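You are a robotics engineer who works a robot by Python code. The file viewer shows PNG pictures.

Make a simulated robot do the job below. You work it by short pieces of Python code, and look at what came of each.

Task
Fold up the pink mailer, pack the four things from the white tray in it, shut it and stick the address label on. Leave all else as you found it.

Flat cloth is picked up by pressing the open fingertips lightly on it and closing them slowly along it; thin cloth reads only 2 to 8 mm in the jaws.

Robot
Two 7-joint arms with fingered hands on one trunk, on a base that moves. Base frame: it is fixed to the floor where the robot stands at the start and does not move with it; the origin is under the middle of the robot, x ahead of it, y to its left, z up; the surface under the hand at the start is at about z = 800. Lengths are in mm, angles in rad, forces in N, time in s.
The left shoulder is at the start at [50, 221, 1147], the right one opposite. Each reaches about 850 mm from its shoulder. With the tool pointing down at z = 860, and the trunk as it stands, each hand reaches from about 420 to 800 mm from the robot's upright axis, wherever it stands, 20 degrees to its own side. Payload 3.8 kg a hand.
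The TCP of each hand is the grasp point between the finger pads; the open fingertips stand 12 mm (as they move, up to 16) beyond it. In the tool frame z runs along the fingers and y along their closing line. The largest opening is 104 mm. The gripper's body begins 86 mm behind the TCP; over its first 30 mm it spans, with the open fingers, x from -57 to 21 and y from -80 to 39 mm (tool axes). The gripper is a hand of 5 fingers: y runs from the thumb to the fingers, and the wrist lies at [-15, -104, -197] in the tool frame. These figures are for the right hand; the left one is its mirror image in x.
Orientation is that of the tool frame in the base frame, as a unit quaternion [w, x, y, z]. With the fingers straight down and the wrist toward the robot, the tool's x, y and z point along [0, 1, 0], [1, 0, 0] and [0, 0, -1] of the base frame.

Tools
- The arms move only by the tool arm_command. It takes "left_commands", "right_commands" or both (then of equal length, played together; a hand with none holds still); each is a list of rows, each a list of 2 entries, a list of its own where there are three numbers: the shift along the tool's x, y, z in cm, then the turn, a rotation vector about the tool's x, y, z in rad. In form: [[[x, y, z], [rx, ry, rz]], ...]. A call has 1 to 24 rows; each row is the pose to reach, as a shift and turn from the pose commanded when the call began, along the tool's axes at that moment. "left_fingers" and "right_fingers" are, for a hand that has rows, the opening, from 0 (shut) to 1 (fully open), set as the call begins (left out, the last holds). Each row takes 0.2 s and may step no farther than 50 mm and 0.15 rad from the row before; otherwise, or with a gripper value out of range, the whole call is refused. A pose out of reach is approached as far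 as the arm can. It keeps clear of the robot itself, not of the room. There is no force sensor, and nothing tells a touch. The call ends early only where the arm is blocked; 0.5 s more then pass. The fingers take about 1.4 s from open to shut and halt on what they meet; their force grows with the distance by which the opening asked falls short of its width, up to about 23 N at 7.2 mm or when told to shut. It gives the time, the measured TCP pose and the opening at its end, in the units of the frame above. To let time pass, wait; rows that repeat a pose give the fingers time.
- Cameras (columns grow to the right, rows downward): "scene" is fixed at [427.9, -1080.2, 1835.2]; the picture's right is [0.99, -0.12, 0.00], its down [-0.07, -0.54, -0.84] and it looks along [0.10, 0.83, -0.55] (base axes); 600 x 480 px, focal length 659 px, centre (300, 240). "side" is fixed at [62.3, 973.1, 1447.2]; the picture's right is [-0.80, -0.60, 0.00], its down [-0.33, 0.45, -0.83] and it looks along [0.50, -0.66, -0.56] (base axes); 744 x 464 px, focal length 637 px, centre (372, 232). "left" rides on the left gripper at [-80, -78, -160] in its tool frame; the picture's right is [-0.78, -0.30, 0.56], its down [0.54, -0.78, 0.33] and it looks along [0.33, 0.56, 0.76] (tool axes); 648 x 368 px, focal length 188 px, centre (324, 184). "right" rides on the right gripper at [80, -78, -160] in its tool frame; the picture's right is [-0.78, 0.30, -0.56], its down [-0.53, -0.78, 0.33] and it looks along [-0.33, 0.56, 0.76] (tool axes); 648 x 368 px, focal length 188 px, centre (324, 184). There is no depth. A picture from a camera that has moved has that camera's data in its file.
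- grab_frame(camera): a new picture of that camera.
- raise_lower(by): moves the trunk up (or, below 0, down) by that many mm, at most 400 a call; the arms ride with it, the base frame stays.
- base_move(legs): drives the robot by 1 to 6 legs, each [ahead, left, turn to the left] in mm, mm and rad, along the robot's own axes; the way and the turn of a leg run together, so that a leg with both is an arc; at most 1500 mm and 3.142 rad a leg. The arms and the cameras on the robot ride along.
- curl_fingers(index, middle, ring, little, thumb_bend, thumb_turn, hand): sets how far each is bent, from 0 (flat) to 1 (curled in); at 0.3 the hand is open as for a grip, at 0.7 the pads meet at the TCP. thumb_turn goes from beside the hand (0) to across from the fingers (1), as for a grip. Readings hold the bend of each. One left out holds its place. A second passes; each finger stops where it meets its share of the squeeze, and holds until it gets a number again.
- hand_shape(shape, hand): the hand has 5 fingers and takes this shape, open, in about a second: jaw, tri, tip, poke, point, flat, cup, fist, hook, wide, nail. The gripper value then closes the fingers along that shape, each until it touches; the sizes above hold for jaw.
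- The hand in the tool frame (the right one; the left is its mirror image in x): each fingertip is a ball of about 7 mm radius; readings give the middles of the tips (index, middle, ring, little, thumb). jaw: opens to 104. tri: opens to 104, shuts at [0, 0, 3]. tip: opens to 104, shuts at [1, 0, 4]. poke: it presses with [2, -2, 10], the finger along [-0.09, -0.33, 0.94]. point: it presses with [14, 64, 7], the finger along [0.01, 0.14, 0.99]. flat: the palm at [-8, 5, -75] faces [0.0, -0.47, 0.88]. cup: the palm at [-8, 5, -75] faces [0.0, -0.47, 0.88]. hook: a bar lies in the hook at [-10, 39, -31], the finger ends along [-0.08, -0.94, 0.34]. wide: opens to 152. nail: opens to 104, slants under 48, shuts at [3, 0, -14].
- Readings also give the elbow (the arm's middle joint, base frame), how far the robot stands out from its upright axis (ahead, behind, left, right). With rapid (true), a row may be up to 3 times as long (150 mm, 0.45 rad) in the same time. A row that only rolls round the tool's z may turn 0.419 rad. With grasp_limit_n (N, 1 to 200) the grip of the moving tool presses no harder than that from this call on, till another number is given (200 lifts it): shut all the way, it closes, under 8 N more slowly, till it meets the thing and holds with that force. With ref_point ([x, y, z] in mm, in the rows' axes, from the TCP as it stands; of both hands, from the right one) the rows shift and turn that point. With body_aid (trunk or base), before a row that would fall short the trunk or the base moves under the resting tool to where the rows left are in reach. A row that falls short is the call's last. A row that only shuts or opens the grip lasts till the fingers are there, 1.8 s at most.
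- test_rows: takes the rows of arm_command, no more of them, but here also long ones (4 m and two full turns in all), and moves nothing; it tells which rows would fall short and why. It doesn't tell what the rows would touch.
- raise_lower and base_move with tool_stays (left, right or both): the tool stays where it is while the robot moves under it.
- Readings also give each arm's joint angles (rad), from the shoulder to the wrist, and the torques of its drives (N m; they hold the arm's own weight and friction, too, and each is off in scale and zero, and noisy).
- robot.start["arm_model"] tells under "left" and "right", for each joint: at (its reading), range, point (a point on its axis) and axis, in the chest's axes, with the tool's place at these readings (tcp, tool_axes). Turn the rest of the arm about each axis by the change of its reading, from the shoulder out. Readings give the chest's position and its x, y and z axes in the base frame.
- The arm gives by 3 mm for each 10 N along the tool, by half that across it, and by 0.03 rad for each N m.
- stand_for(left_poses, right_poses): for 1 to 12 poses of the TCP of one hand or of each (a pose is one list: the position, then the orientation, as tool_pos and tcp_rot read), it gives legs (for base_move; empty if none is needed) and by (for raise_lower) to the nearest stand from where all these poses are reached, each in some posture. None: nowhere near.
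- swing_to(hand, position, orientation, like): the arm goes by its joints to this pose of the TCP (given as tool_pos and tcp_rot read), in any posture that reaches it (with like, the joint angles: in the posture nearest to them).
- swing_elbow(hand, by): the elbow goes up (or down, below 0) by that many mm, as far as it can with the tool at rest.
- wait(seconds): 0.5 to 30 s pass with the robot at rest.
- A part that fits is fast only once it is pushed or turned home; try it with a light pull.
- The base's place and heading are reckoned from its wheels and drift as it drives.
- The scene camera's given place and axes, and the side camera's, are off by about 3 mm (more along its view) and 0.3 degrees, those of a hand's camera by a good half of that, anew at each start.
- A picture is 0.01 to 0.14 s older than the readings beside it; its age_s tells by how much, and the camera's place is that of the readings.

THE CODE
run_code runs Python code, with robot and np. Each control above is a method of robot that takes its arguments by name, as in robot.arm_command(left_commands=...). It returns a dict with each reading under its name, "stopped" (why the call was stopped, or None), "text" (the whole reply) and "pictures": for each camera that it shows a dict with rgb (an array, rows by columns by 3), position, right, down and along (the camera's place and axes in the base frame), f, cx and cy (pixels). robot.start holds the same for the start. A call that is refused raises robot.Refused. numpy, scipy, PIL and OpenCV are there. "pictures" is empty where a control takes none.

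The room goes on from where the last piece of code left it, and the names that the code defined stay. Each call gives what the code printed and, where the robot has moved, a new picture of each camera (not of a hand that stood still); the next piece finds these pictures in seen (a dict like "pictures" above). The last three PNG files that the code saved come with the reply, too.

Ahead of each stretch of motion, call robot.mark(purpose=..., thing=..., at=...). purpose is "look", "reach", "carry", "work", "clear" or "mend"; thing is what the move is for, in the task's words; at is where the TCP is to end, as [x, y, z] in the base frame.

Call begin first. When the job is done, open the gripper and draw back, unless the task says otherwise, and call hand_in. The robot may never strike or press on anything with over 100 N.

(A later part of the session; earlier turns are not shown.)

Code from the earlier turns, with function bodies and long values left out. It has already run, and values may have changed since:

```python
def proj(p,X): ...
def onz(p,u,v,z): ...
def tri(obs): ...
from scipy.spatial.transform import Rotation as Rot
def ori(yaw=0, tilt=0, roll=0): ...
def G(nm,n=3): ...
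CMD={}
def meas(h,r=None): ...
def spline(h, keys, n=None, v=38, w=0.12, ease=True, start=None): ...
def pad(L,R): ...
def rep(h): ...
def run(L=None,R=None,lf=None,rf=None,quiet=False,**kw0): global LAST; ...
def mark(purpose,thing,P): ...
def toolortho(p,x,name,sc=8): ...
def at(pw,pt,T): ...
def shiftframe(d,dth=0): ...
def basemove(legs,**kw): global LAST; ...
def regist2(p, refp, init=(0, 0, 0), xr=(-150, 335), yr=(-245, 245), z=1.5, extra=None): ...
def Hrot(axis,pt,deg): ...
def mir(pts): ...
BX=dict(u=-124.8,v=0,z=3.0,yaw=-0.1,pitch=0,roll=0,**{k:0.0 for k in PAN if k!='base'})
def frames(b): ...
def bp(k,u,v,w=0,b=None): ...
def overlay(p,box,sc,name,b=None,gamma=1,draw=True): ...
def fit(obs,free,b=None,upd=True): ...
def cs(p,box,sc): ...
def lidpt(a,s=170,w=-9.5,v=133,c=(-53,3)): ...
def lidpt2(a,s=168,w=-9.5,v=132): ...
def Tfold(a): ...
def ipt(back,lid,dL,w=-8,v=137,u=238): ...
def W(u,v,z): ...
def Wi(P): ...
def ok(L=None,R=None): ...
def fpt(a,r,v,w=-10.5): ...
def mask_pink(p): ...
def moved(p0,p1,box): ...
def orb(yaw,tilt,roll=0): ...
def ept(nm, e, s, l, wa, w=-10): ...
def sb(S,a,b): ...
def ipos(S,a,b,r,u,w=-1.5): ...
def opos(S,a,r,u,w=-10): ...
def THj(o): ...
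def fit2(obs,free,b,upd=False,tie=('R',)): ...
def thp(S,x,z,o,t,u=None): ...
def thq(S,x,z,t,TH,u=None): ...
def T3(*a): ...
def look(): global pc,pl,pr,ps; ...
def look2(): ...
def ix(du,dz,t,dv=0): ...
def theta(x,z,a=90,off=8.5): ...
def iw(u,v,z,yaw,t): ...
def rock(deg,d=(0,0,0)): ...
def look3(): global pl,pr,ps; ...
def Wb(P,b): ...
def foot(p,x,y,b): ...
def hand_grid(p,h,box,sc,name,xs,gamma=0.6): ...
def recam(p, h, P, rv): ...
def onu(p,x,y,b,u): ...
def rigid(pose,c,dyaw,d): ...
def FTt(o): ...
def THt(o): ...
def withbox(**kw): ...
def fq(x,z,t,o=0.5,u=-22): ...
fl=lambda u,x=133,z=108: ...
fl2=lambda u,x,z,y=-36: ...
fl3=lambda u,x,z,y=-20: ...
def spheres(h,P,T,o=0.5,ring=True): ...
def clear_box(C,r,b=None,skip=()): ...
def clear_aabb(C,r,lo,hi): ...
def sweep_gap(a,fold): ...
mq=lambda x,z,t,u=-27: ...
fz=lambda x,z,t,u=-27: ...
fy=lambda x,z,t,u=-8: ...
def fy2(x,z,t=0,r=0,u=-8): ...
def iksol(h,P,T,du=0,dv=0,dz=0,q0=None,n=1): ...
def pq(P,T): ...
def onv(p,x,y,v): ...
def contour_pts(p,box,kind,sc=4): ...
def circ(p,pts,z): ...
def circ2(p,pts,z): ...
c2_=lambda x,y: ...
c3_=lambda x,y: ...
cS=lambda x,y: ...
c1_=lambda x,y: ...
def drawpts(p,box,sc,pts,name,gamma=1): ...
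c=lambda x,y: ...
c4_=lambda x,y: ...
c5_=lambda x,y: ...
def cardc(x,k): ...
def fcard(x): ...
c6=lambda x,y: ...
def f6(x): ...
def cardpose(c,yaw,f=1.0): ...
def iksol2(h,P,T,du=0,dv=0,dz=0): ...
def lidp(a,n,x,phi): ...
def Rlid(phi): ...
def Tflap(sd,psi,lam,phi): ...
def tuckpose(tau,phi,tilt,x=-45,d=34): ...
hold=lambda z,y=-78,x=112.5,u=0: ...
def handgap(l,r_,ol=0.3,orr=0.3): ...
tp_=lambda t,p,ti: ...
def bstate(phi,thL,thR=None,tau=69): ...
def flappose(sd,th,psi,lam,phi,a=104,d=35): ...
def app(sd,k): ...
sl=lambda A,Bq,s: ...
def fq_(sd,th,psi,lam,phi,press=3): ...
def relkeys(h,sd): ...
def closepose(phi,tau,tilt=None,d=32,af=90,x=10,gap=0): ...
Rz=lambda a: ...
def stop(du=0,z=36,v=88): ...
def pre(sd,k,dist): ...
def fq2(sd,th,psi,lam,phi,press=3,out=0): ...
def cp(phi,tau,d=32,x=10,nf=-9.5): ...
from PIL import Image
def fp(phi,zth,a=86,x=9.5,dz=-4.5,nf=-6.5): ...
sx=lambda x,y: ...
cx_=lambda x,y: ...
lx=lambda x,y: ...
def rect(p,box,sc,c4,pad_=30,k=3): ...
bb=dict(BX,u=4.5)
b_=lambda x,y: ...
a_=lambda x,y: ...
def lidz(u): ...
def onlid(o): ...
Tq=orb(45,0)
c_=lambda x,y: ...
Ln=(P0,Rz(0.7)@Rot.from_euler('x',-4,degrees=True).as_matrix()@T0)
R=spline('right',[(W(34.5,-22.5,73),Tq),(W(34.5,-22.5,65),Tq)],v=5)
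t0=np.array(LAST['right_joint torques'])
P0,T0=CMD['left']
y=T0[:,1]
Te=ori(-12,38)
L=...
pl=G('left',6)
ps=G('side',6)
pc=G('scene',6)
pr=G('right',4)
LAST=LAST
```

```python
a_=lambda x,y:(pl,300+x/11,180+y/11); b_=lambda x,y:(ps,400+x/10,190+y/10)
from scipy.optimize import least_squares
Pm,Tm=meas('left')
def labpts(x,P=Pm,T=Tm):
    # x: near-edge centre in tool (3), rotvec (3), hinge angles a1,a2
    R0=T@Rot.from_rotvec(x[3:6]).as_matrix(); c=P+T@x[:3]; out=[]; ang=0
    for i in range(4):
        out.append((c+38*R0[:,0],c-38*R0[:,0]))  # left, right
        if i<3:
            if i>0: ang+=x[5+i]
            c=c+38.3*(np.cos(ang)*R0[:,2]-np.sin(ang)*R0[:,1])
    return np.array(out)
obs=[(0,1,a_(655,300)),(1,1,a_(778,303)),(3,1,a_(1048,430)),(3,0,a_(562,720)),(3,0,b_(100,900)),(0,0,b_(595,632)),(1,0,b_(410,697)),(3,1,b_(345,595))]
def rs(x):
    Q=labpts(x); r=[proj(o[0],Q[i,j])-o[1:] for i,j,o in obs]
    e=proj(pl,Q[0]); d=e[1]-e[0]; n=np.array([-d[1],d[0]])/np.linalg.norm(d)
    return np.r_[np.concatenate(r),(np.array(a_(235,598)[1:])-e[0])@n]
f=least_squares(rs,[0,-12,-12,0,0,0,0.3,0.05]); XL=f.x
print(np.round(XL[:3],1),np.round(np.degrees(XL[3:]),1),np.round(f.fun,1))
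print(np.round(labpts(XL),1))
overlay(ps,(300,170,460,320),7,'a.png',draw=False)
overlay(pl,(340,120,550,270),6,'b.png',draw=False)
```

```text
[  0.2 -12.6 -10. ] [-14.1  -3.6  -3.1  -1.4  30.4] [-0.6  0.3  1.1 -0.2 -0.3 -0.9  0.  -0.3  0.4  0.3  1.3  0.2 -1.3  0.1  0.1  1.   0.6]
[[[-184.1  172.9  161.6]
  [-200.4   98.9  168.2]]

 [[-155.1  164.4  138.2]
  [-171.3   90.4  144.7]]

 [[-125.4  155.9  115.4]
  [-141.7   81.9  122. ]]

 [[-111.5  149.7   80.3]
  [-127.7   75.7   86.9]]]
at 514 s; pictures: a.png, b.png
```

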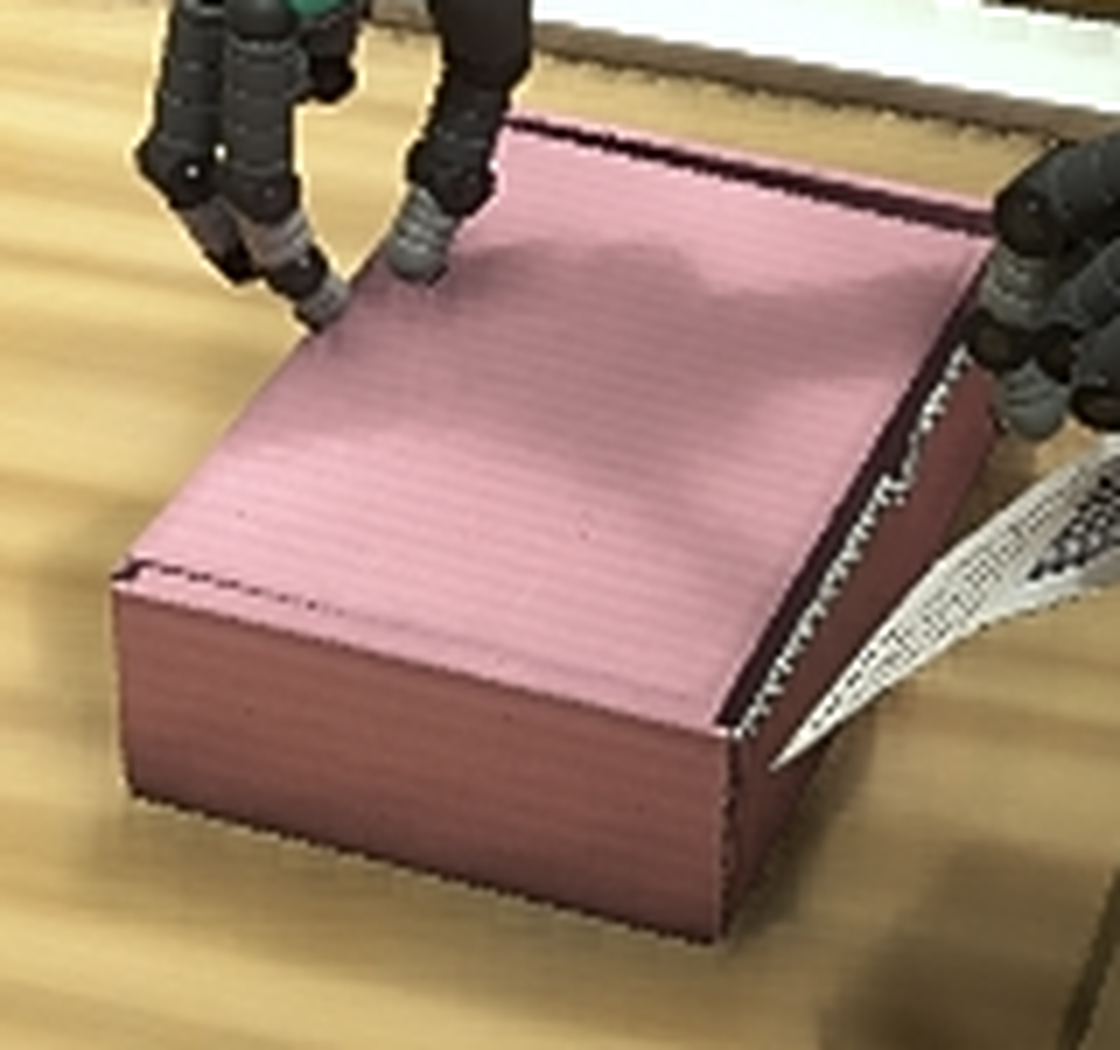

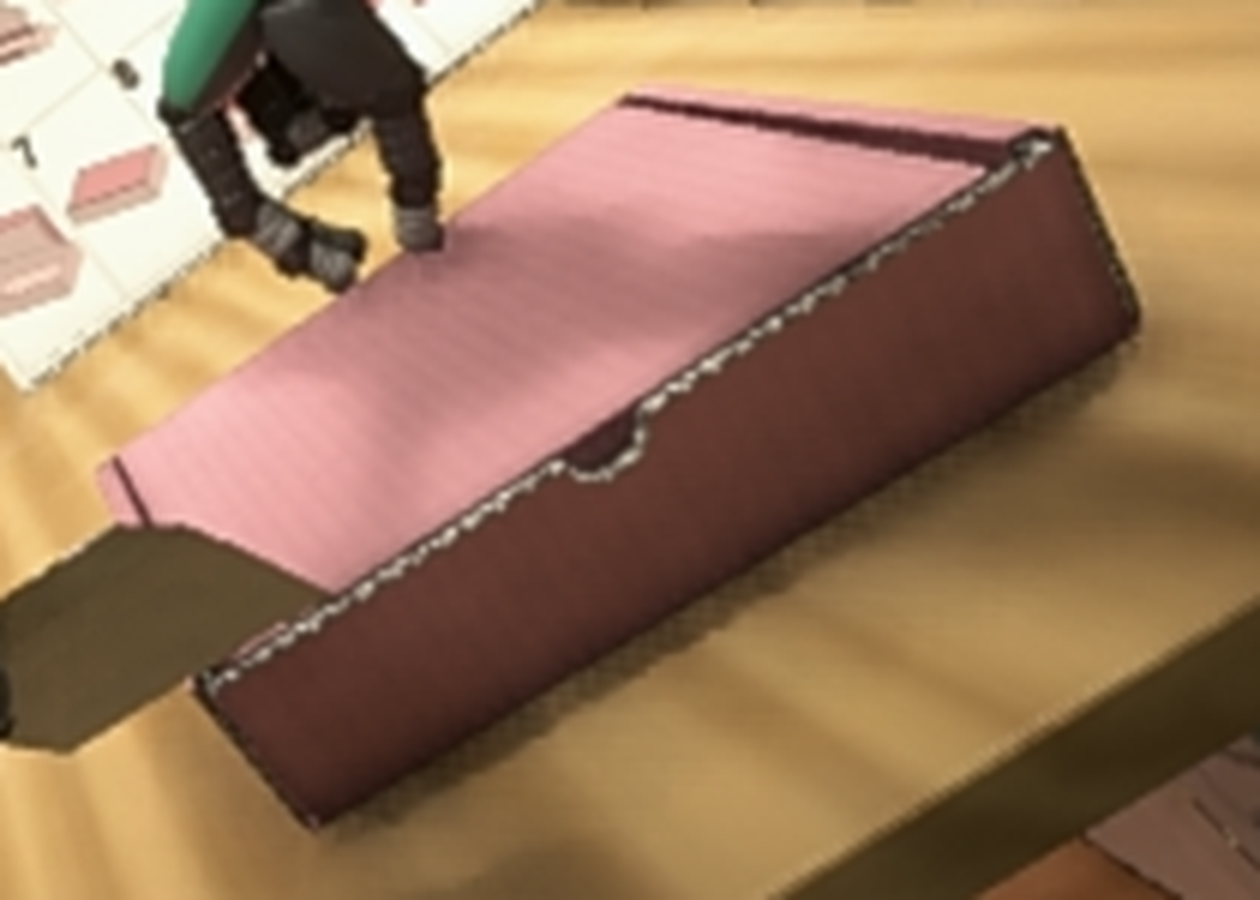

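```python
b_=lambda x,y:(ps,300+x/7,170+y/7); a_=lambda x,y:(pl,340+x/6,120+y/6); c_=lambda x,y:(pr,160+x/4,80+y/4)
for k,o in dict(BL=[b_(140,562),a_(120,457),c_(507,177)],BR=[a_(620,105),c_(735,911)],FR=[b_(992,240),a_(985,167)]).items():
    X,e=tri(o); print(k,np.round(X,1),e)
for k,o,z in [('FL',b_(715,720),58),('BLs',b_(140,562),63),('FRs',b_(992,240),58),('BLr',c_(507,177),63),('BRr',c_(735,911),63),('FRl',a_(985,167),58),('BLl',a_(120,457),63),('BRl',a_(620,105),63)]: print(k,np.round(onz(*o,z),1))
print('before: BL',W(72,103,63),'BR',W(68.5,-108.5,63),'FL',W(-66,104.5,58),'FR',W(-68.5,-105,58))
```

```text
BL [ 51.6 100.1  60.9] [array([0.2, 0.2]), array([-0.4, -0. ]), array([0.2, 0.7])]
BR [  44.3 -113.1   58.3] [array([-0.6,  0.5]), array([0.4, 1.7])]
FR [ -95.  -106.2   56.5] [array([-0. ,  0.2]), array([-0.1, -0.3])]
FL [-87.1 109.   58. ]
BLs [ 51.  102.5  63. ]
FRs [ -95.3 -104.4   58. ]
BLr [50.2 99.6 63. ]
BRr [  41.5 -109.1   63. ]
FRl [ -97.5 -104.1   58. ]
BLl [45.4 99.2 63. ]
BRl [  34.5 -109.7   63. ]
before: BL [ 78.94002426 102.75069939  63.        ] BR [  76.17831835 -108.76022936   63.        ] FL [-59.06437098 103.76898036  58.        ] FR [ -60.83306428 -105.73846993   58.        ]
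at 514 s; pictures: none, as the robot has not moved
```

```python
LCEN=np.array([-22.6,-1.4,0]); LYAW=-2.25
def LW(a,b,z): return LCEN+Rz(LYAW)@np.array([a,b,z],float)
def LWi(P): return Rz(-LYAW)@(np.array(P,float)-LCEN)
def lz(a): return 61+a*5/138
BX.update(u=LCEN[0]-5,v=-1.2,yaw=LYAW)
# tool pose from strip 1's pose (hinge 1 centre H, incline beta)
def lpose(H,beta,XL=XL):
    Rs=ori(LYAW,90-beta); T=Rs@Rot.from_rotvec(XL[3:6]).as_matrix().T
    h=XL[:3]+38.3*Rot.from_rotvec(XL[3:6]).as_matrix()[:,2]
    return (H-T@h,T)
for beta in (40,50,60):
    l=lpose(LW(-21.1,-19.5,lz(-21)+0.5),beta)
    print('beta',beta,np.round(LWi(l[0]),1),'thumb',np.round(LWi(l[0]+l[1]@THt(0.2)),1),'fing',np.round(LWi(l[0]+l[1]@FTt(0.2)),1),iksol2('left',*l)[1:])
    best=[]
    for yaw in (50,60,70,80,90):
      for tilt,roll in ((0,0),(10,0),(20,0),(30,0),(0,-8),(10,-8),(20,-8)):
        T=ori(LYAW+yaw,tilt,roll)
        for o in (0.02,0.2,0.35):
            P=LW(2,-42,lz(2)+6)-T@THt(o)
            g=handgap(l,(P,T),0.2,o); best.append((g,yaw,tilt,roll,o,P,T))
    best.sort(key=lambda x:-x[0])
    n=0
    for g,yaw,tilt,roll,o,P,T in best:
        if n>7 and tilt>0: continue
        q,e,m=iksol2('right',P,T)
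        if e<0.5 and q[3]>0.4:
            print('  ',g,yaw,tilt,roll,o,'q4',round(q[3],2),'idx',np.round(LWi(P+T@(FTt(o)+[9,0,0]))),'mid',np.round(LWi(P+T@(FTt(o)-[9,0,0])))); n+=1
            if n>11: break
```

```text
beta 40 [-34.3 -19.6  84.6] thumb [-47.7 -18.6  71.9] fing [-17.9 -20.2  91.6] (np.float64(6.368600979243661e-10), np.float64(0.6923932799140395))
   12 60 20 0 0.35 q4 1.28 idx [19.  5. 83.] mid [34. -4. 83.]
   11 60 10 0 0.2 q4 1.24 idx [12. -7. 72.] mid [ 28. -16.  72.]
   10 50 10 0 0.02 q4 1.37 idx [  6. -23.  69.] mid [ 20. -35.  69.]
   10 50 20 0 0.2 q4 1.41 idx [ 17. -10.  78.] mid [ 31. -22.  78.]
   10 50 20 0 0.35 q4 1.39 idx [26.  1. 83.] mid [ 40. -10.  83.]
   10 60 0 0 0.02 q4 1.18 idx [  3. -23.  66.] mid [ 18. -32.  66.]
   10 60 30 0 0.35 q4 1.3 idx [17.  2. 91.] mid [32. -7. 91.]
   9 70 10 0 0.35 q4 1.1 idx [11.  9. 75.] mid [28.  3. 75.]
   9 80 0 0 0.2 q4 0.92 idx [-1. -5. 66.] mid [17. -8. 66.]
   8 70 0 0 0.02 q4 1.07 idx [ -1. -23.  66.] mid [ 16. -29.  66.]
   7 50 0 0 0.02 q4 1.26 idx [  6. -23.  66.] mid [ 20. -35.  66.]
   7 70 0 0 0.2 q4 1.04 idx [ 6. -5. 66.] mid [ 23. -11.  66.]
beta 50 [-30.  -19.6  86.6] thumb [-45.4 -18.6  76.3] fing [-12.6 -20.2  90.6] (np.float64(5.036664487553687e-10), np.float64(0.7227136140924943))
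   4 60 10 0 0.35 q4 1.21 idx [20.  7. 75.] mid [35. -2. 75.]
   4 70 10 0 0.35 q4 1.1 idx [11.  9. 75.] mid [28.  3. 75.]
   3 50 0 0 0.02 q4 1.26 idx [  6. -23.  66.] mid [ 20. -35.  66.]
   3 60 0 0 0.02 q4 1.18 idx [  3. -23.  66.] mid [ 18. -32.  66.]
   3 70 0 0 0.2 q4 1.04 idx [ 6. -5. 66.] mid [ 23. -11.  66.]
   2 80 0 0 0.2 q4 0.92 idx [-1. -5. 66.] mid [17. -8. 66.]
   1 60 10 0 0.2 q4 1.24 idx [12. -7. 72.] mid [ 28. -16.  72.]
   1 80 10 0 0.35 q4 0.95 idx [ 2. 10. 75.] mid [20.  7. 75.]
   0 60 0 0 0.2 q4 1.13 idx [12. -6. 66.] mid [ 28. -15.  66.]
   0 90 0 0 0.2 q4 0.77 idx [-7. -6. 66.] mid [11. -6. 66.]
   -1 90 0 0 0.35 q4 0.75 idx [-7.  9. 66.] mid [11.  9. 66.]
   -2 70 0 0 0.02 q4 1.07 idx [ -1. -23.  66.] mid [ 16. -29.  66.]
beta 60 [-25.3 -19.6  87.7] thumb [-42.3 -18.6  80.3] fing [ -7.5 -20.2  88.6] (np.float64(7.017019864345431e-10), np.float64(0.7591413447075497))
   -8 60 0 0 0.2 q4 1.13 idx [12. -6. 66.] mid [ 28. -15.  66.]
   -9 70 0 0 0.35 q4 1.0 idx [11.  9. 66.] mid [28.  3. 66.]
   -10 60 10 0 0.35 q4 1.21 idx [20.  7. 75.] mid [35. -2. 75.]
   -10 70 0 0 0.2 q4 1.04 idx [ 6. -5. 66.] mid [ 23. -11.  66.]
   -11 60 0 0 0.02 q4 1.18 idx [  3. -23.  66.] mid [ 18. -32.  66.]
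   -11 70 10 0 0.35 q4 1.1 idx [11.  9. 75.] mid [28.  3. 75.]
   -11 70 30 0 0.35 q4 1.14 idx [ 9.  4. 91.] mid [26. -3. 91.]
   -12 50 30 0 0.2 q4 1.44 idx [ 16. -12.  84.] mid [ 29. -23.  84.]
   -12 60 0 0 0.35 q4 1.1 idx [20.  7. 66.] mid [35. -2. 66.]
   -12 70 0 0 0.02 q4 1.07 idx [ -1. -23.  66.] mid [ 16. -29.  66.]
   -13 80 0 0 0.2 q4 0.92 idx [-1. -5. 66.] mid [17. -8. 66.]
   -13 80 0 0 0.35 q4 0.89 idx [ 2. 10. 66.] mid [20.  7. 66.]
at 514 s; pictures: none, as the robot has not moved
```

```python
oL=0.1
XL2=XL.copy(); XL2[:3]+=THt(oL)-THt(0.2); XL2[3]+=np.radians(2)
for beta in (42,48):
    l=lpose(LW(-21.1,-19.5,lz(-21)+0.5),beta,XL2)
    print('beta',beta,np.round(LWi(l[0]),1),'thumb',np.round(LWi(l[0]+l[1]@THt(oL)),1),'fing',np.round(LWi(l[0]+l[1]@FTt(oL)),1))
    best=[]
    for yaw in (40,50,60,70,80):
      for tilt,roll in ((0,0),(0,6),(3,6),(0,10)):
        T=ori(LYAW+yaw,tilt,roll)
        for o in (0.02,0.15,0.3):
            P=LW(10,-40,lz(10)+6)-T@THt(o)
            g=handgap(l,(P,T),oL,o); best.append((g,yaw,tilt,roll,o,P,T))
    best.sort(key=lambda x:-x[0])
    n=0
    for g,yaw,tilt,roll,o,P,T in best:
        q,e,m=iksol2('right',P,T)
        if e<0.5 and q[3]>0.45:
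            A,ra=spheres('left',*l,oL);Bq,rb=spheres('right',P,T,o); D=np.linalg.norm(A[:,None]-Bq[None],axis=2)-ra[:,None]-rb[None]
            print('  ',g,np.unravel_index(D.argmin(),D.shape),yaw,tilt,roll,o,'q4',round(q[3],2),'idx',np.round(LWi(P+T@(FTt(o)+[9,0,0]))),'mid',np.round(LWi(P+T@(FTt(o)-[9,0,0])))); n+=1
            if n>9: break
```

```text
beta 42 [-37.6 -19.4  82.6] thumb [-46.9 -18.6  72.9] fing [-25.4 -19.7  86.5]
   25 (np.int64(2), np.int64(17)) 70 0 10 0.15 q4 0.68 idx [12. -8. 67.] mid [ 29. -14.  64.]
   24 (np.int64(2), np.int64(17)) 70 0 6 0.02 q4 0.85 idx [  7. -21.  67.] mid [ 24. -27.  65.]
   23 (np.int64(2), np.int64(17)) 60 0 10 0.02 q4 0.91 idx [ 11. -21.  67.] mid [ 26. -30.  64.]
   23 (np.int64(0), np.int64(0)) 70 3 6 0.02 q4 0.89 idx [  7. -21.  68.] mid [ 24. -27.  66.]
   23 (np.int64(2), np.int64(17)) 70 3 6 0.15 q4 0.86 idx [12. -8. 68.] mid [ 29. -14.  67.]
   23 (np.int64(0), np.int64(0)) 70 0 10 0.02 q4 0.72 idx [  7. -21.  67.] mid [ 24. -27.  64.]
   23 (np.int64(2), np.int64(17)) 70 0 10 0.3 q4 0.62 idx [17.  7. 67.] mid [34.  0. 64.]
   23 (np.int64(1), np.int64(0)) 80 0 6 0.15 q4 0.62 idx [ 6. -8. 67.] mid [ 24. -11.  65.]
   23 (np.int64(4), np.int64(18)) 80 3 6 0.3 q4 0.62 idx [ 9.  7. 69.] mid [27.  4. 67.]
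   22 (np.int64(2), np.int64(17)) 60 0 10 0.15 q4 0.87 idx [17. -9. 67.] mid [ 33. -18.  64.]
beta 48 [-35.3 -19.4  84.2] thumb [-45.5 -18.6  75.5] fing [-22.7 -19.7  86.8]
   22 (np.int64(2), np.int64(17)) 70 0 10 0.15 q4 0.68 idx [12. -8. 67.] mid [ 29. -14.  64.]
   21 (np.int64(0), np.int64(0)) 70 0 10 0.02 q4 0.72 idx [  7. -21.  67.] mid [ 24. -27.  64.]
   20 (np.int64(2), np.int64(17)) 60 0 10 0.02 q4 0.91 idx [ 11. -21.  67.] mid [ 26. -30.  64.]
   20 (np.int64(5), np.int64(8)) 70 0 6 0.02 q4 0.85 idx [  7. -21.  67.] mid [ 24. -27.  65.]
   19 (np.int64(4), np.int64(18)) 60 0 10 0.15 q4 0.87 idx [17. -9. 67.] mid [ 33. -18.  64.]
   19 (np.int64(4), np.int64(18)) 70 3 6 0.15 q4 0.86 idx [12. -8. 68.] mid [ 29. -14.  67.]
   19 (np.int64(4), np.int64(18)) 70 0 10 0.3 q4 0.62 idx [17.  7. 67.] mid [34.  0. 64.]
   18 (np.int64(2), np.int64(17)) 60 3 6 0.02 q4 1.04 idx [ 11. -21.  68.] mid [ 26. -30.  66.]
   18 (np.int64(5), np.int64(8)) 70 3 6 0.02 q4 0.89 idx [  7. -21.  68.] mid [ 24. -27.  66.]
   18 (np.int64(5), np.int64(8)) 80 0 6 0.15 q4 0.62 idx [ 6. -8. 67.] mid [ 24. -11.  65.]
at 514 s; pictures: none, as the robot has not moved
```

```python
Ph,Th=lpose(LW(-10,-19.5,132),16,XL2)
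P0,T0=CMD['left']
L=spline('left',[(np.array([-140,85,172.]),sl(T0,Th,0.55)),(Ph+[-18,18,20],Th),(Ph,Th)],v=22,w=0.09)
Pr,Tr=CMD['right']
Prs=LW(40,-112,135); Trs=ori(LYAW+48,4)
R=spline('right',[(Pr+[0,0,24],Tr),(Pr+[-6,-35,55],sl(Tr,Trs,0.5)),(Prs,Trs)],v=22)
Lp,Rp=pad(L,R)
print(len(L),len(R),ok(L,R),[handgap(l,r,0.15,0.15) for l,r in zip(Lp,Rp)],[round(labpts(XL2,*l)[3,:,2].min()) for l in L])
mark('mend','address label',Ph)
run(L,R,lf=oL)
pl=G('left',4); pr=G('right',4); ps=G('side',4)
overlay(pl,(290,160,450,300),7,'a.png',draw=False,gamma=0.8)
overlay(ps,(305,160,455,310),7,'b.png',draw=False)
overlay(pr,(110,60,340,290),4.7,'c.png',draw=False)
```

```text
11 8 True [130, 117, 114, 115, 113, 110, 105, 96, 86, 84, 79] [86, 95, 103, 108, 110, 112, 114, 115, 113, 102, 95]
EXTRA ["left joints allow a turn about the tool's z of: [2.094, -2.094]", "right joints allow a turn about the tool's z of: [2.443, -0.873]"]
left P [-58.5 -18.  143.2] err [-0.7  1.4 -1.2] rot [-0.007  0.006 -0.001] w 9.2 elbow [-344.  299.  263.]
   q [1.061, 0.377, -1.763, 1.669, -0.792, -1.485, 1.834] tau [14.82, -0.97, 4.21, 3.79, -1.56, -0.18, 0.07]
   tips tool [[-9.1, 12.4, 3.4], [9.4, 12.1, 3.5], [25.3, -7.3, -58.0], [37.4, -8.0, -63.6], [0.4, -14.9, 3.8]]
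   index [-49.6 -27.8 151.9] thumb [-62.2 -16.6 128.3]
right P [  10.5 -114.3  136.3] err [-2.4  0.6  1.3] rot [-0.006 -0.002  0.002] w 15.8 elbow [-337. -382.  364.]
   q [1.374, 0.67, -1.442, 1.319, 1.522, -0.78, -0.223] tau [19.9, 0.82, 10.89, 1.34, 0.2, 0.78, 0.18]
   tips tool [[8.2, 14.9, 4.0], [-8.9, 15.5, 4.0], [-24.7, -6.1, -56.1], [-35.8, -8.2, -61.7], [-0.2, -16.1, 2.9]]
   index [ 15.2 -97.7 133.3] thumb [  -0.4 -125.8  132.3]
at 518 s; pictures: scene, right, left, side, a.png, b.png, c.png
```

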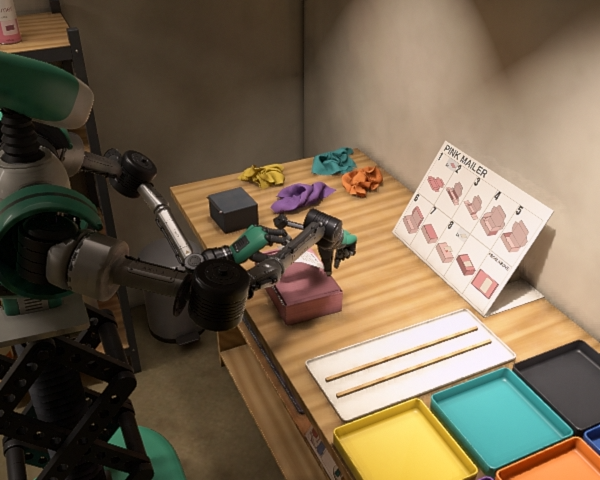

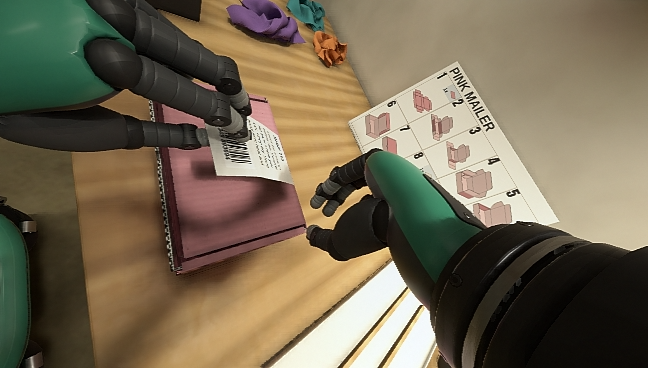

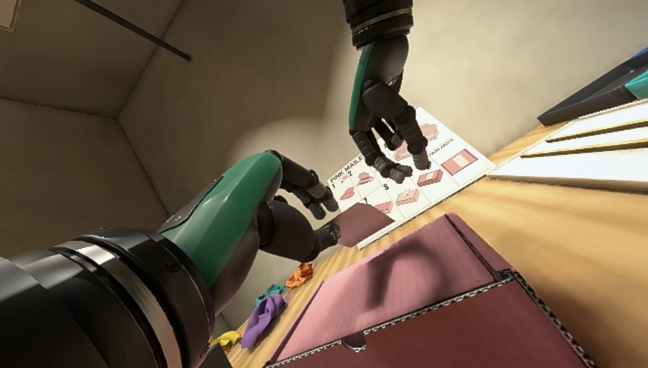

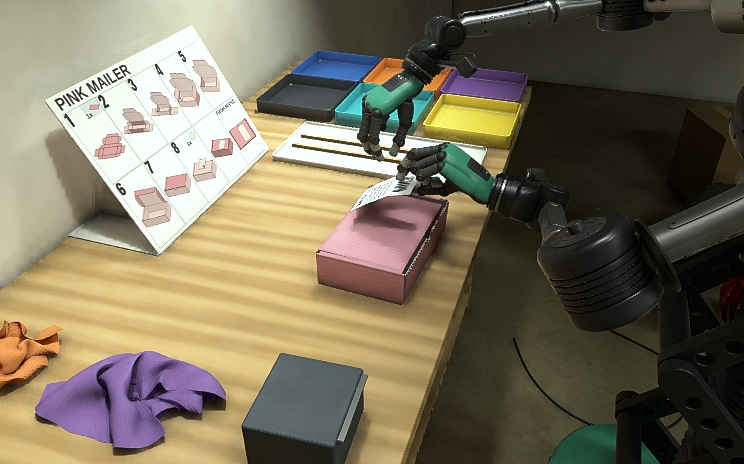

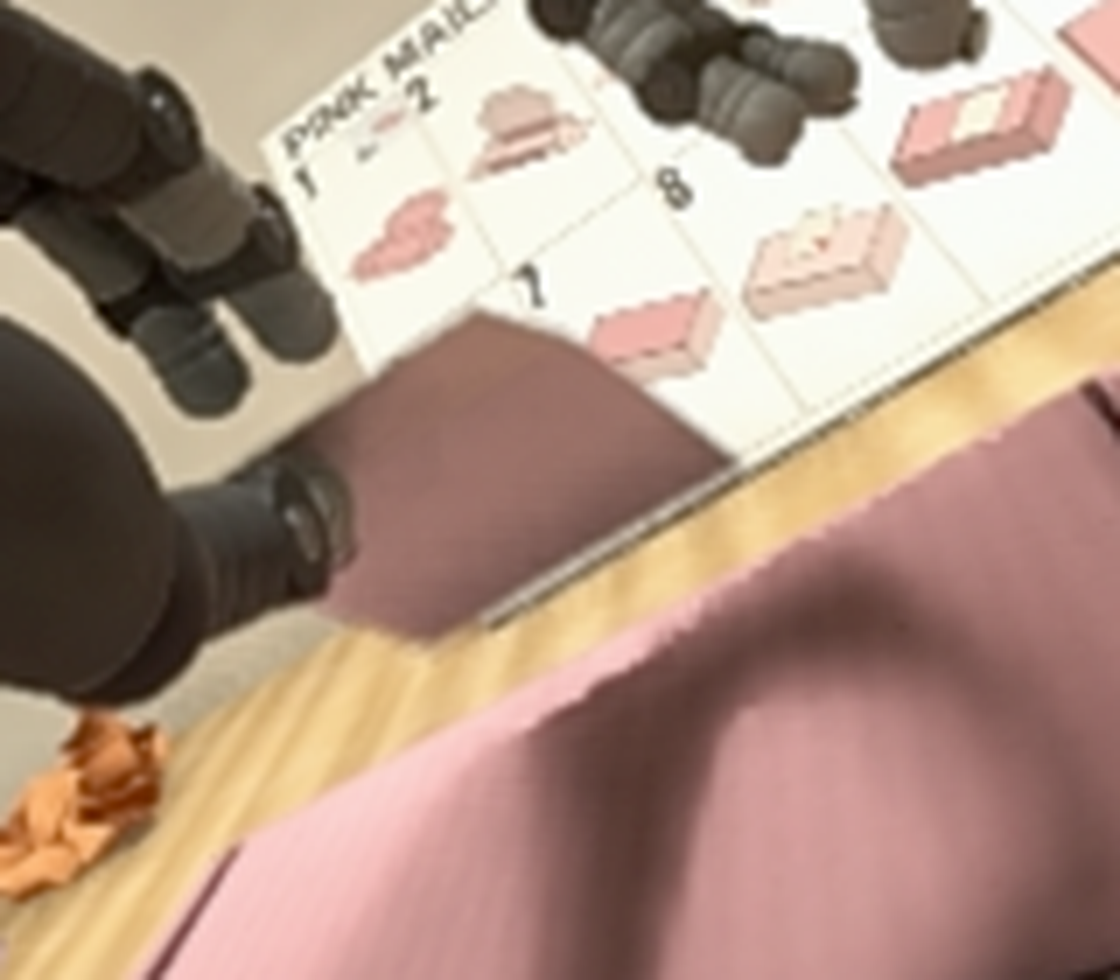

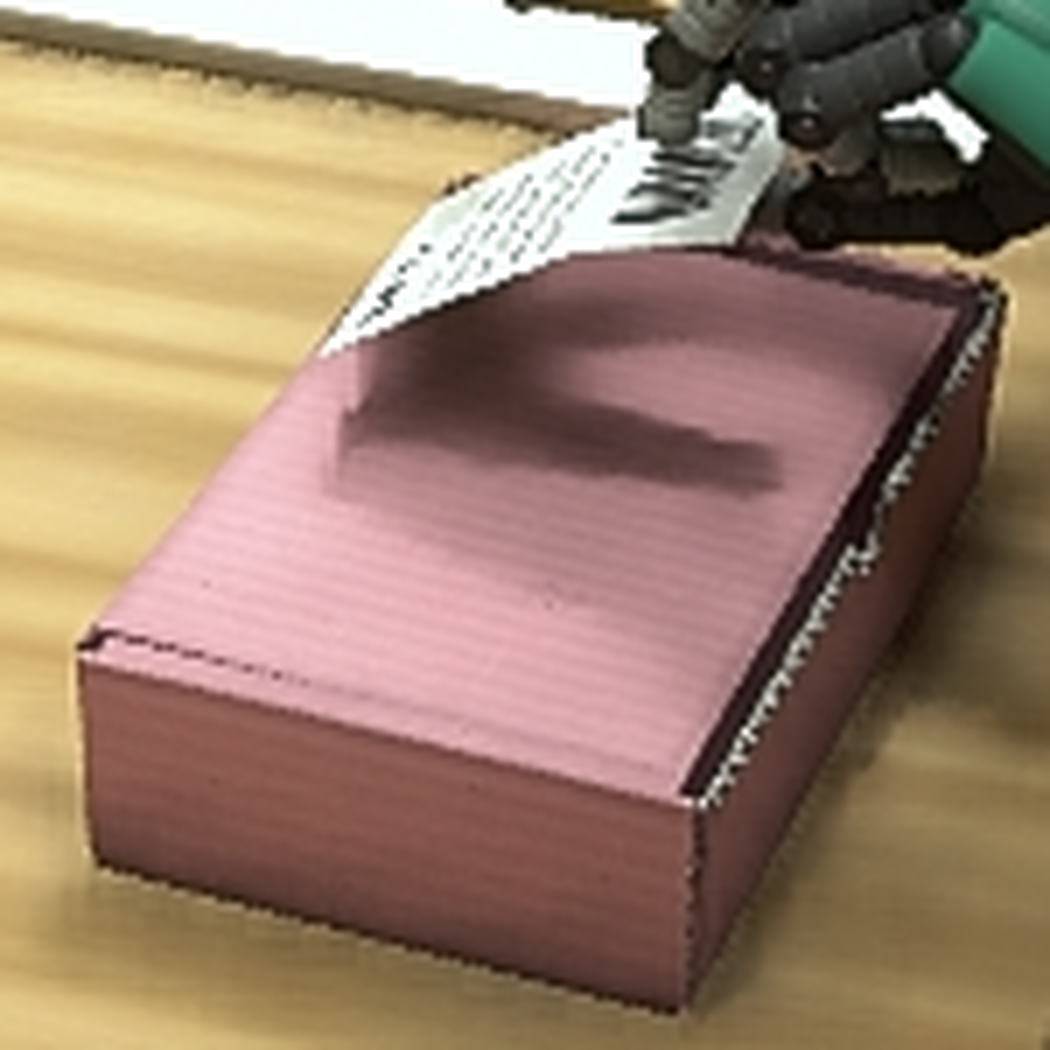

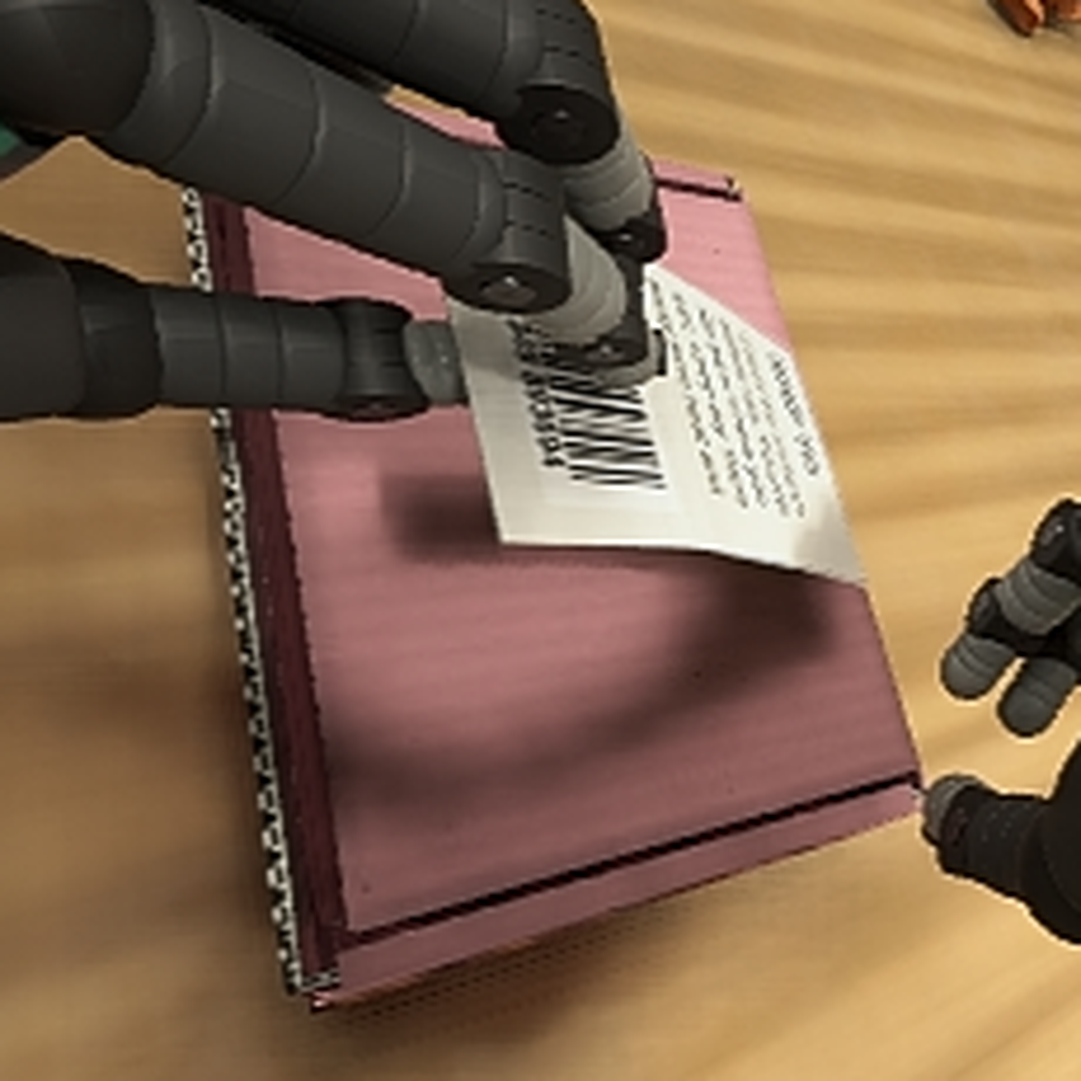

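```python
a_=lambda x,y:(pl,290+x/7,160+y/7); b_=lambda x,y:(ps,305+x/7,160+y/7); c_=lambda x,y:(pr,110+x/4.7,60+y/4.7)
Pm,Tm=meas('left')
obs=[(0,1,a_(478,308)),(1,1,a_(583,346)),(3,1,a_(738,465)),(3,0,a_(425,643)),(3,0,b_(316,357)),(0,0,b_(735,246)),(1,0,b_(570,257)),(3,1,b_(432,203)),(0,1,c_(500,543)),(1,1,c_(712,551)),(3,1,c_(867,586)),(3,0,c_(793,352))]
def rs(x):
    Q=labpts(x,Pm,Tm); return np.concatenate([proj(o[0],Q[i,j])-o[1:] for i,j,o in obs])
f=least_squares(rs,XL2); XL3=f.x
print(np.round(XL3[:3],1),np.round(np.degrees(XL3[3:]),1),np.round(f.fun,1))
print(np.round([[LWi(q) for q in r] for r in labpts(XL3,Pm,Tm)],1))
for k,o,z in [('FL',b_(680,793),58),('BLs',b_(105,630),63),('FRs',b_(955,312),58),('BLr',c_(740,200),63),('BRr',c_(916,769),63),('FRr',c_(349,931),58)]: print(k,np.round(LWi(onz(*o,z)),1))
```

```text
[-0.8 -8.1 -8.7] [-10.9  -1.7  -1.6   8.9  14.1] [ 0.8  0.9 -1.4 -1.9  0.8 -2.2 -0.  -2.4  0.2  1.5 -0.6  0.   0.7  0.7 -0.1  2.9  2.2  0.2 -3.  -0.4 -0.7 -0.4 -0.3  0.1]
[[[-47.4  18.9 141.3]
  [-45.9 -57.1 139. ]]

 [[-10.9  20.  129.9]
  [ -9.3 -55.9 127.5]]

 [[ 23.4  21.2 112.9]
  [ 25.  -54.7 110.5]]

 [[ 52.5  22.6  88. ]
  [ 54.1 -53.4  85.7]]]
FL [-69.2 108.8  58. ]
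BLs [ 69.8 106.1  63. ]
FRs [ -68.4 -104.7   58. ]
BLr [ 67.3 103.9  63. ]
BRr [  67.1 -106.3   63. ]
FRr [ -71.2 -105.1   58. ]
at 518 s; pictures: none, as the robot has not moved
```

```python
pr=G('right',12); pl=G('left',12)
def enh(p,box,sc,name,lo,hi):
    im=np.array(Image.fromarray(p['rgb']).crop(box).resize((int((box[2]-box[0])*sc),int((box[3]-box[1])*sc)),Image.BICUBIC)).astype(float)
    Image.fromarray(np.clip((im-lo)/(hi-lo)*255,0,255).astype(np.uint8)).save(name)
enh(pr,(200,110,305,195),11,'a.png',130,235)
enh(pl,(315,195,405,260),13,'b.png',60,170)
# right edge of the label in the right camera, column by column
g=pr['rgb'].astype(float)[...,1]
for x in range(218,294,4):
    col=g[168:192,x]; hi=col[:4].mean(); lo=col[-3:].mean(); m=(hi+lo)/2
    i=np.where(col<m)[0][0]; print(x,round(168+i-1+(col[i-1]-m)/(col[i-1]-col[i]),2),end='; ')
```

```text
218 175.15; 222 175.27; 226 175.35; 230 175.36; 234 175.36; 238 175.41; 242 175.39; 246 175.57; 250 175.6; 254 176.08; 258 176.41; 262 176.86; 266 177.89; 270 178.61; 274 179.49; 278 180.46; 282 181.4; 286 182.42; 290 183.6;
at 518 s; pictures: a.png, b.png
```

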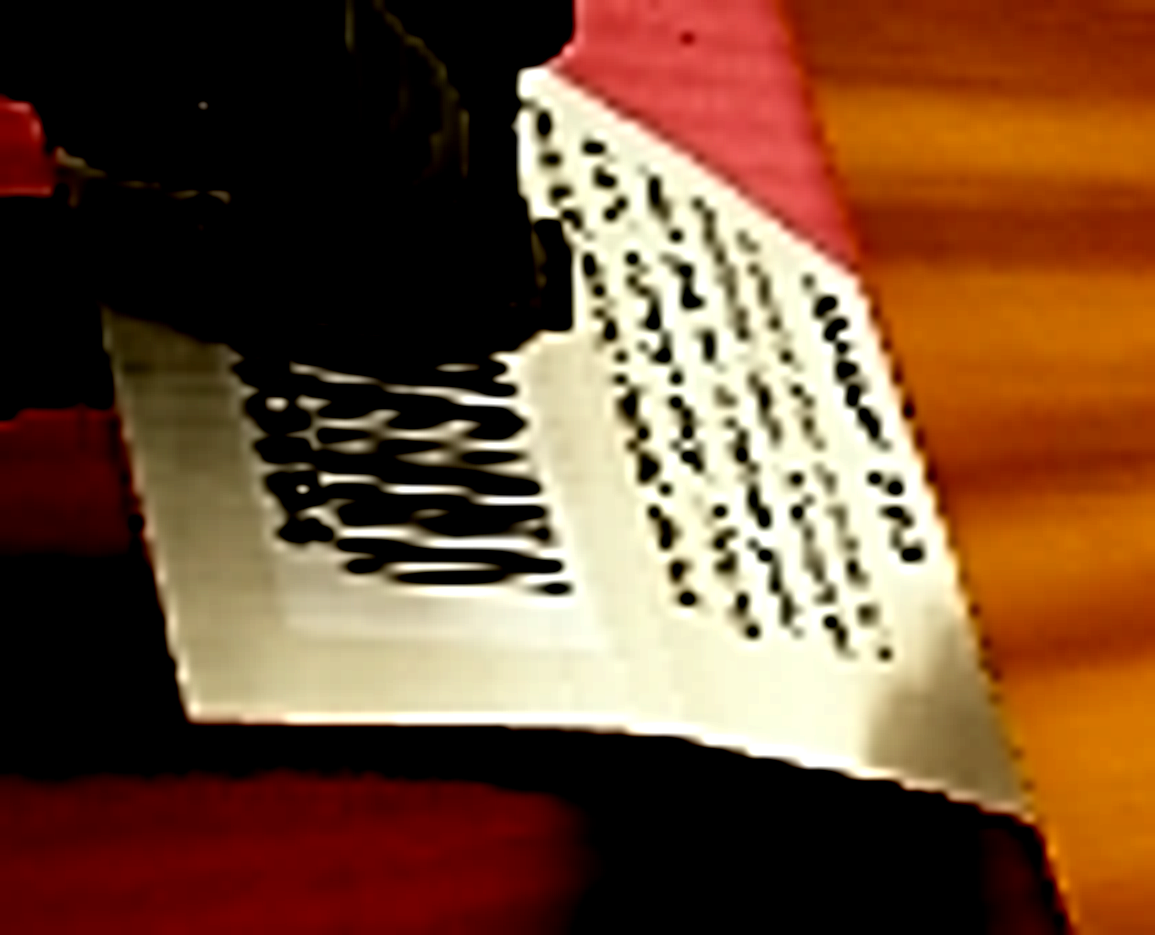

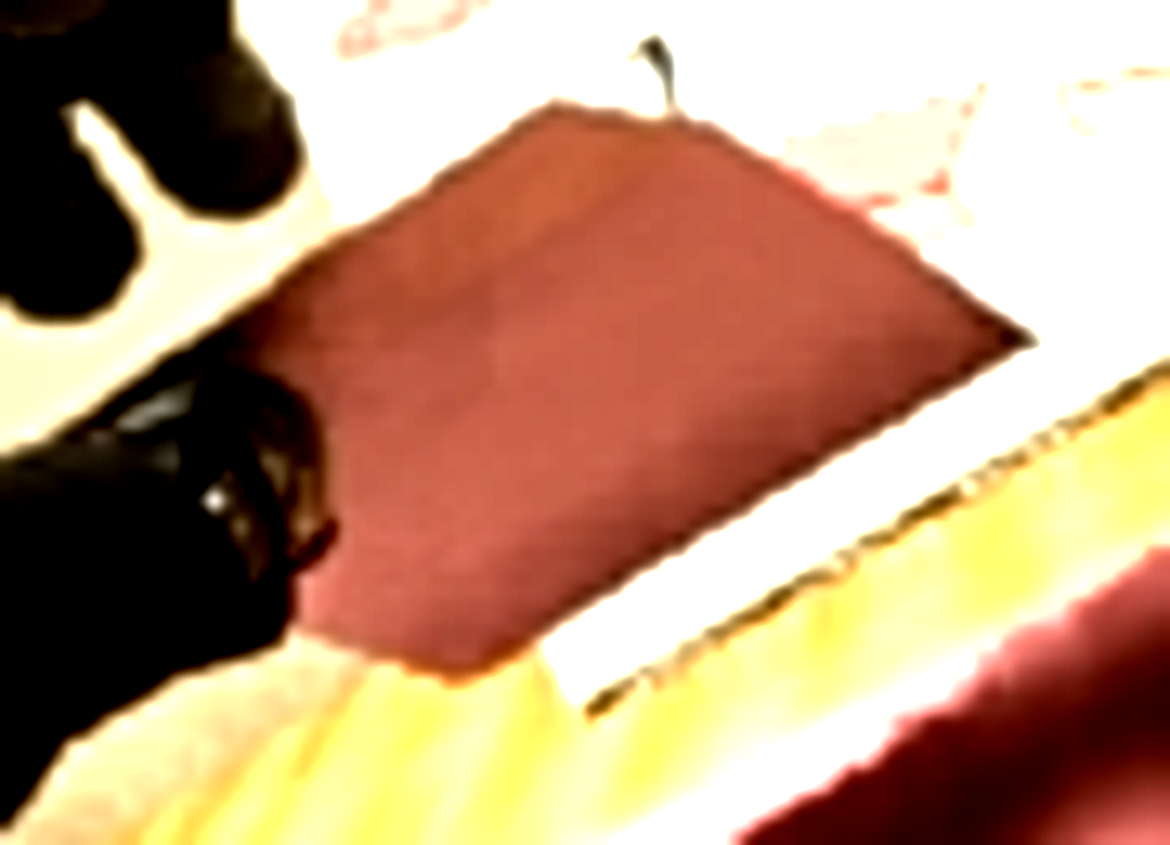

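```python
obs[1]=(1,1,(pl,368.8,204.6)); obs[9]=(1,1,(pr,256,176.3)); obs[6]=(1,0,b_(595,253))
f=least_squares(rs,XL3); XL3=f.x
print(np.round(XL3[:3],1),np.round(np.degrees(XL3[3:]),1),np.round(f.fun,1))
print(np.round([[LWi(q) for q in r] for r in labpts(XL3,Pm,Tm)],1))
bt=-19.5-1.5
Lk=[lpose(LW(-8.5,bt,106),19,XL3),lpose(LW(-17.5,bt,86),28,XL3),lpose(LW(-20.3,bt,72),38,XL3),lpose(LW(-20.8,bt,64),46,XL3)]
L=spline('left',Lk,v=10,w=0.07)
Tq=ori(LYAW+68,1,5); Pq=LW(11.5,-40.5,lz(10)+6)-Tq@THt(0.15)
R=spline('right',[(Pq+[14,-45,48],sl(Trs,Tq,0.6)),(Pq+[3,-4,24],Tq),(Pq+[0,0,13],Tq)],n=len(L))
Lp,Rp=pad(L,R)
print(len(L),ok(L,R),[handgap(l,r,0.1,0.15) for l,r in zip(Lp,Rp)],[round(float(clear_box(*spheres('left',P,T,0.12),BX)[0]),1) for P,T in L])
print('thumb end',np.round(LWi(L[-1][0]+L[-1][1]@np.array([0.4,-14.9,3.8])),1))
```

```text
[ -0.8  -8.3 -11. ] [-12.8  -1.7  -2.3  18.4  -0. ] [-0.5  0.1  1.4  1.2  0.2 -3.  -0.5 -2.4  1.3  1.3  0.8  0.  -1.7  0.5  0.8  2.2 -0.3 -0.2  1.7 -0.3 -1.  -0.6 -1.2 -0.1]
[[[-49.7  18.8 141.8]
  [-47.8 -57.2 140.3]]

 [[-12.8  19.9 131.5]
  [-10.9 -56.1 130.1]]

 [[ 19.   21.1 110.1]
  [ 20.8 -54.9 108.7]]

 [[ 50.7  22.3  88.7]
  [ 52.6 -53.7  87.3]]]
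11 True [76, 69, 62, 56, 53, 47, 40, 34, 26, 20, 18] [52.5, 44.0, 36.7, 30.8, 24.3, 19.6, 15.8, 12.9, 10.4, 8.8, 8.1]
thumb end [-45.4 -19.1  75.6]
at 518 s; pictures: scene, side
```

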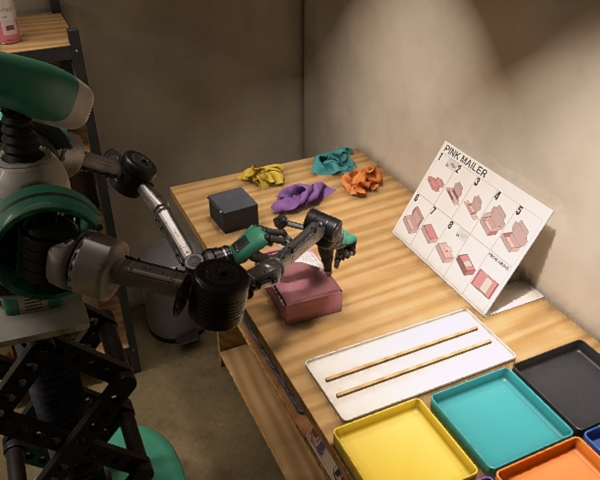

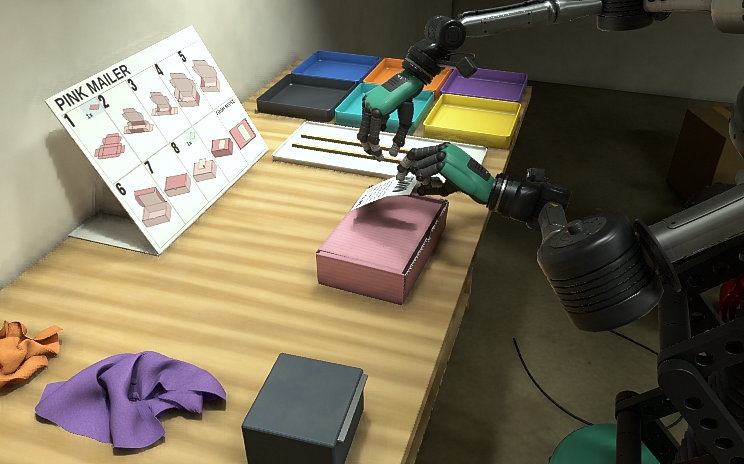

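```python
mark('carry','address label',L[-1][0])
run(L,R)
pl=G('left',4); pr=G('right',4); ps=G('side',4); pc=G('scene',4)
overlay(pl,(290,150,450,290),7,'a.png',draw=False,gamma=0.7)
overlay(ps,(305,160,455,310),7,'b.png',draw=False)
overlay(pr,(130,80,410,360),4,'c.png',draw=False)
```

```text
EXTRA ["left joints allow a turn about the tool's z of: [1.571, -2.269]", "right joints allow a turn about the tool's z of: [2.269, -0.349]"]
left P [-59.  -17.2  87.4] err [-1.1  2.9  0.9] rot [-0.002 -0.001  0.   ] w 8.7 elbow [-340.  309.  275.]
   q [1.094, 0.414, -1.623, 1.712, -0.195, -1.283, 1.611] tau [14.85, -2.13, 5.31, 3.16, -1.7, 0.18, 0.27]
   tips tool [[-9.1, 12.4, 3.4], [9.4, 12.1, 3.5], [25.2, -6.9, -56.2], [36.4, -7.5, -62.6], [-0.1, -13.8, 2.2]]
   index [-47.2 -27.1  90.5] thumb [-69.6 -16.3  78.4]
right P [ -8.1 -26.7  85.2] err [-2.1  1.3  2.1] rot [-0.004 -0.003 -0.002] w 15.8 elbow [-310. -295.  330.]
   q [1.281, 0.344, -1.358, 0.944, 1.738, -0.951, -0.717] tau [21.55, 0.6, 8.8, 2.61, 0.5, 0.6, 0.25]
   tips tool [[8.2, 14.9, 4.0], [-8.9, 15.5, 4.0], [-24.7, -6.1, -56.1], [-35.8, -8.2, -61.7], [-0.2, -16.1, 2.9]]
   index [-9.6 -9.6 82.1] thumb [-14.8 -41.3  82. ]
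at 521 s; pictures: scene, right, left, side, a.png, b.png, c.png
```

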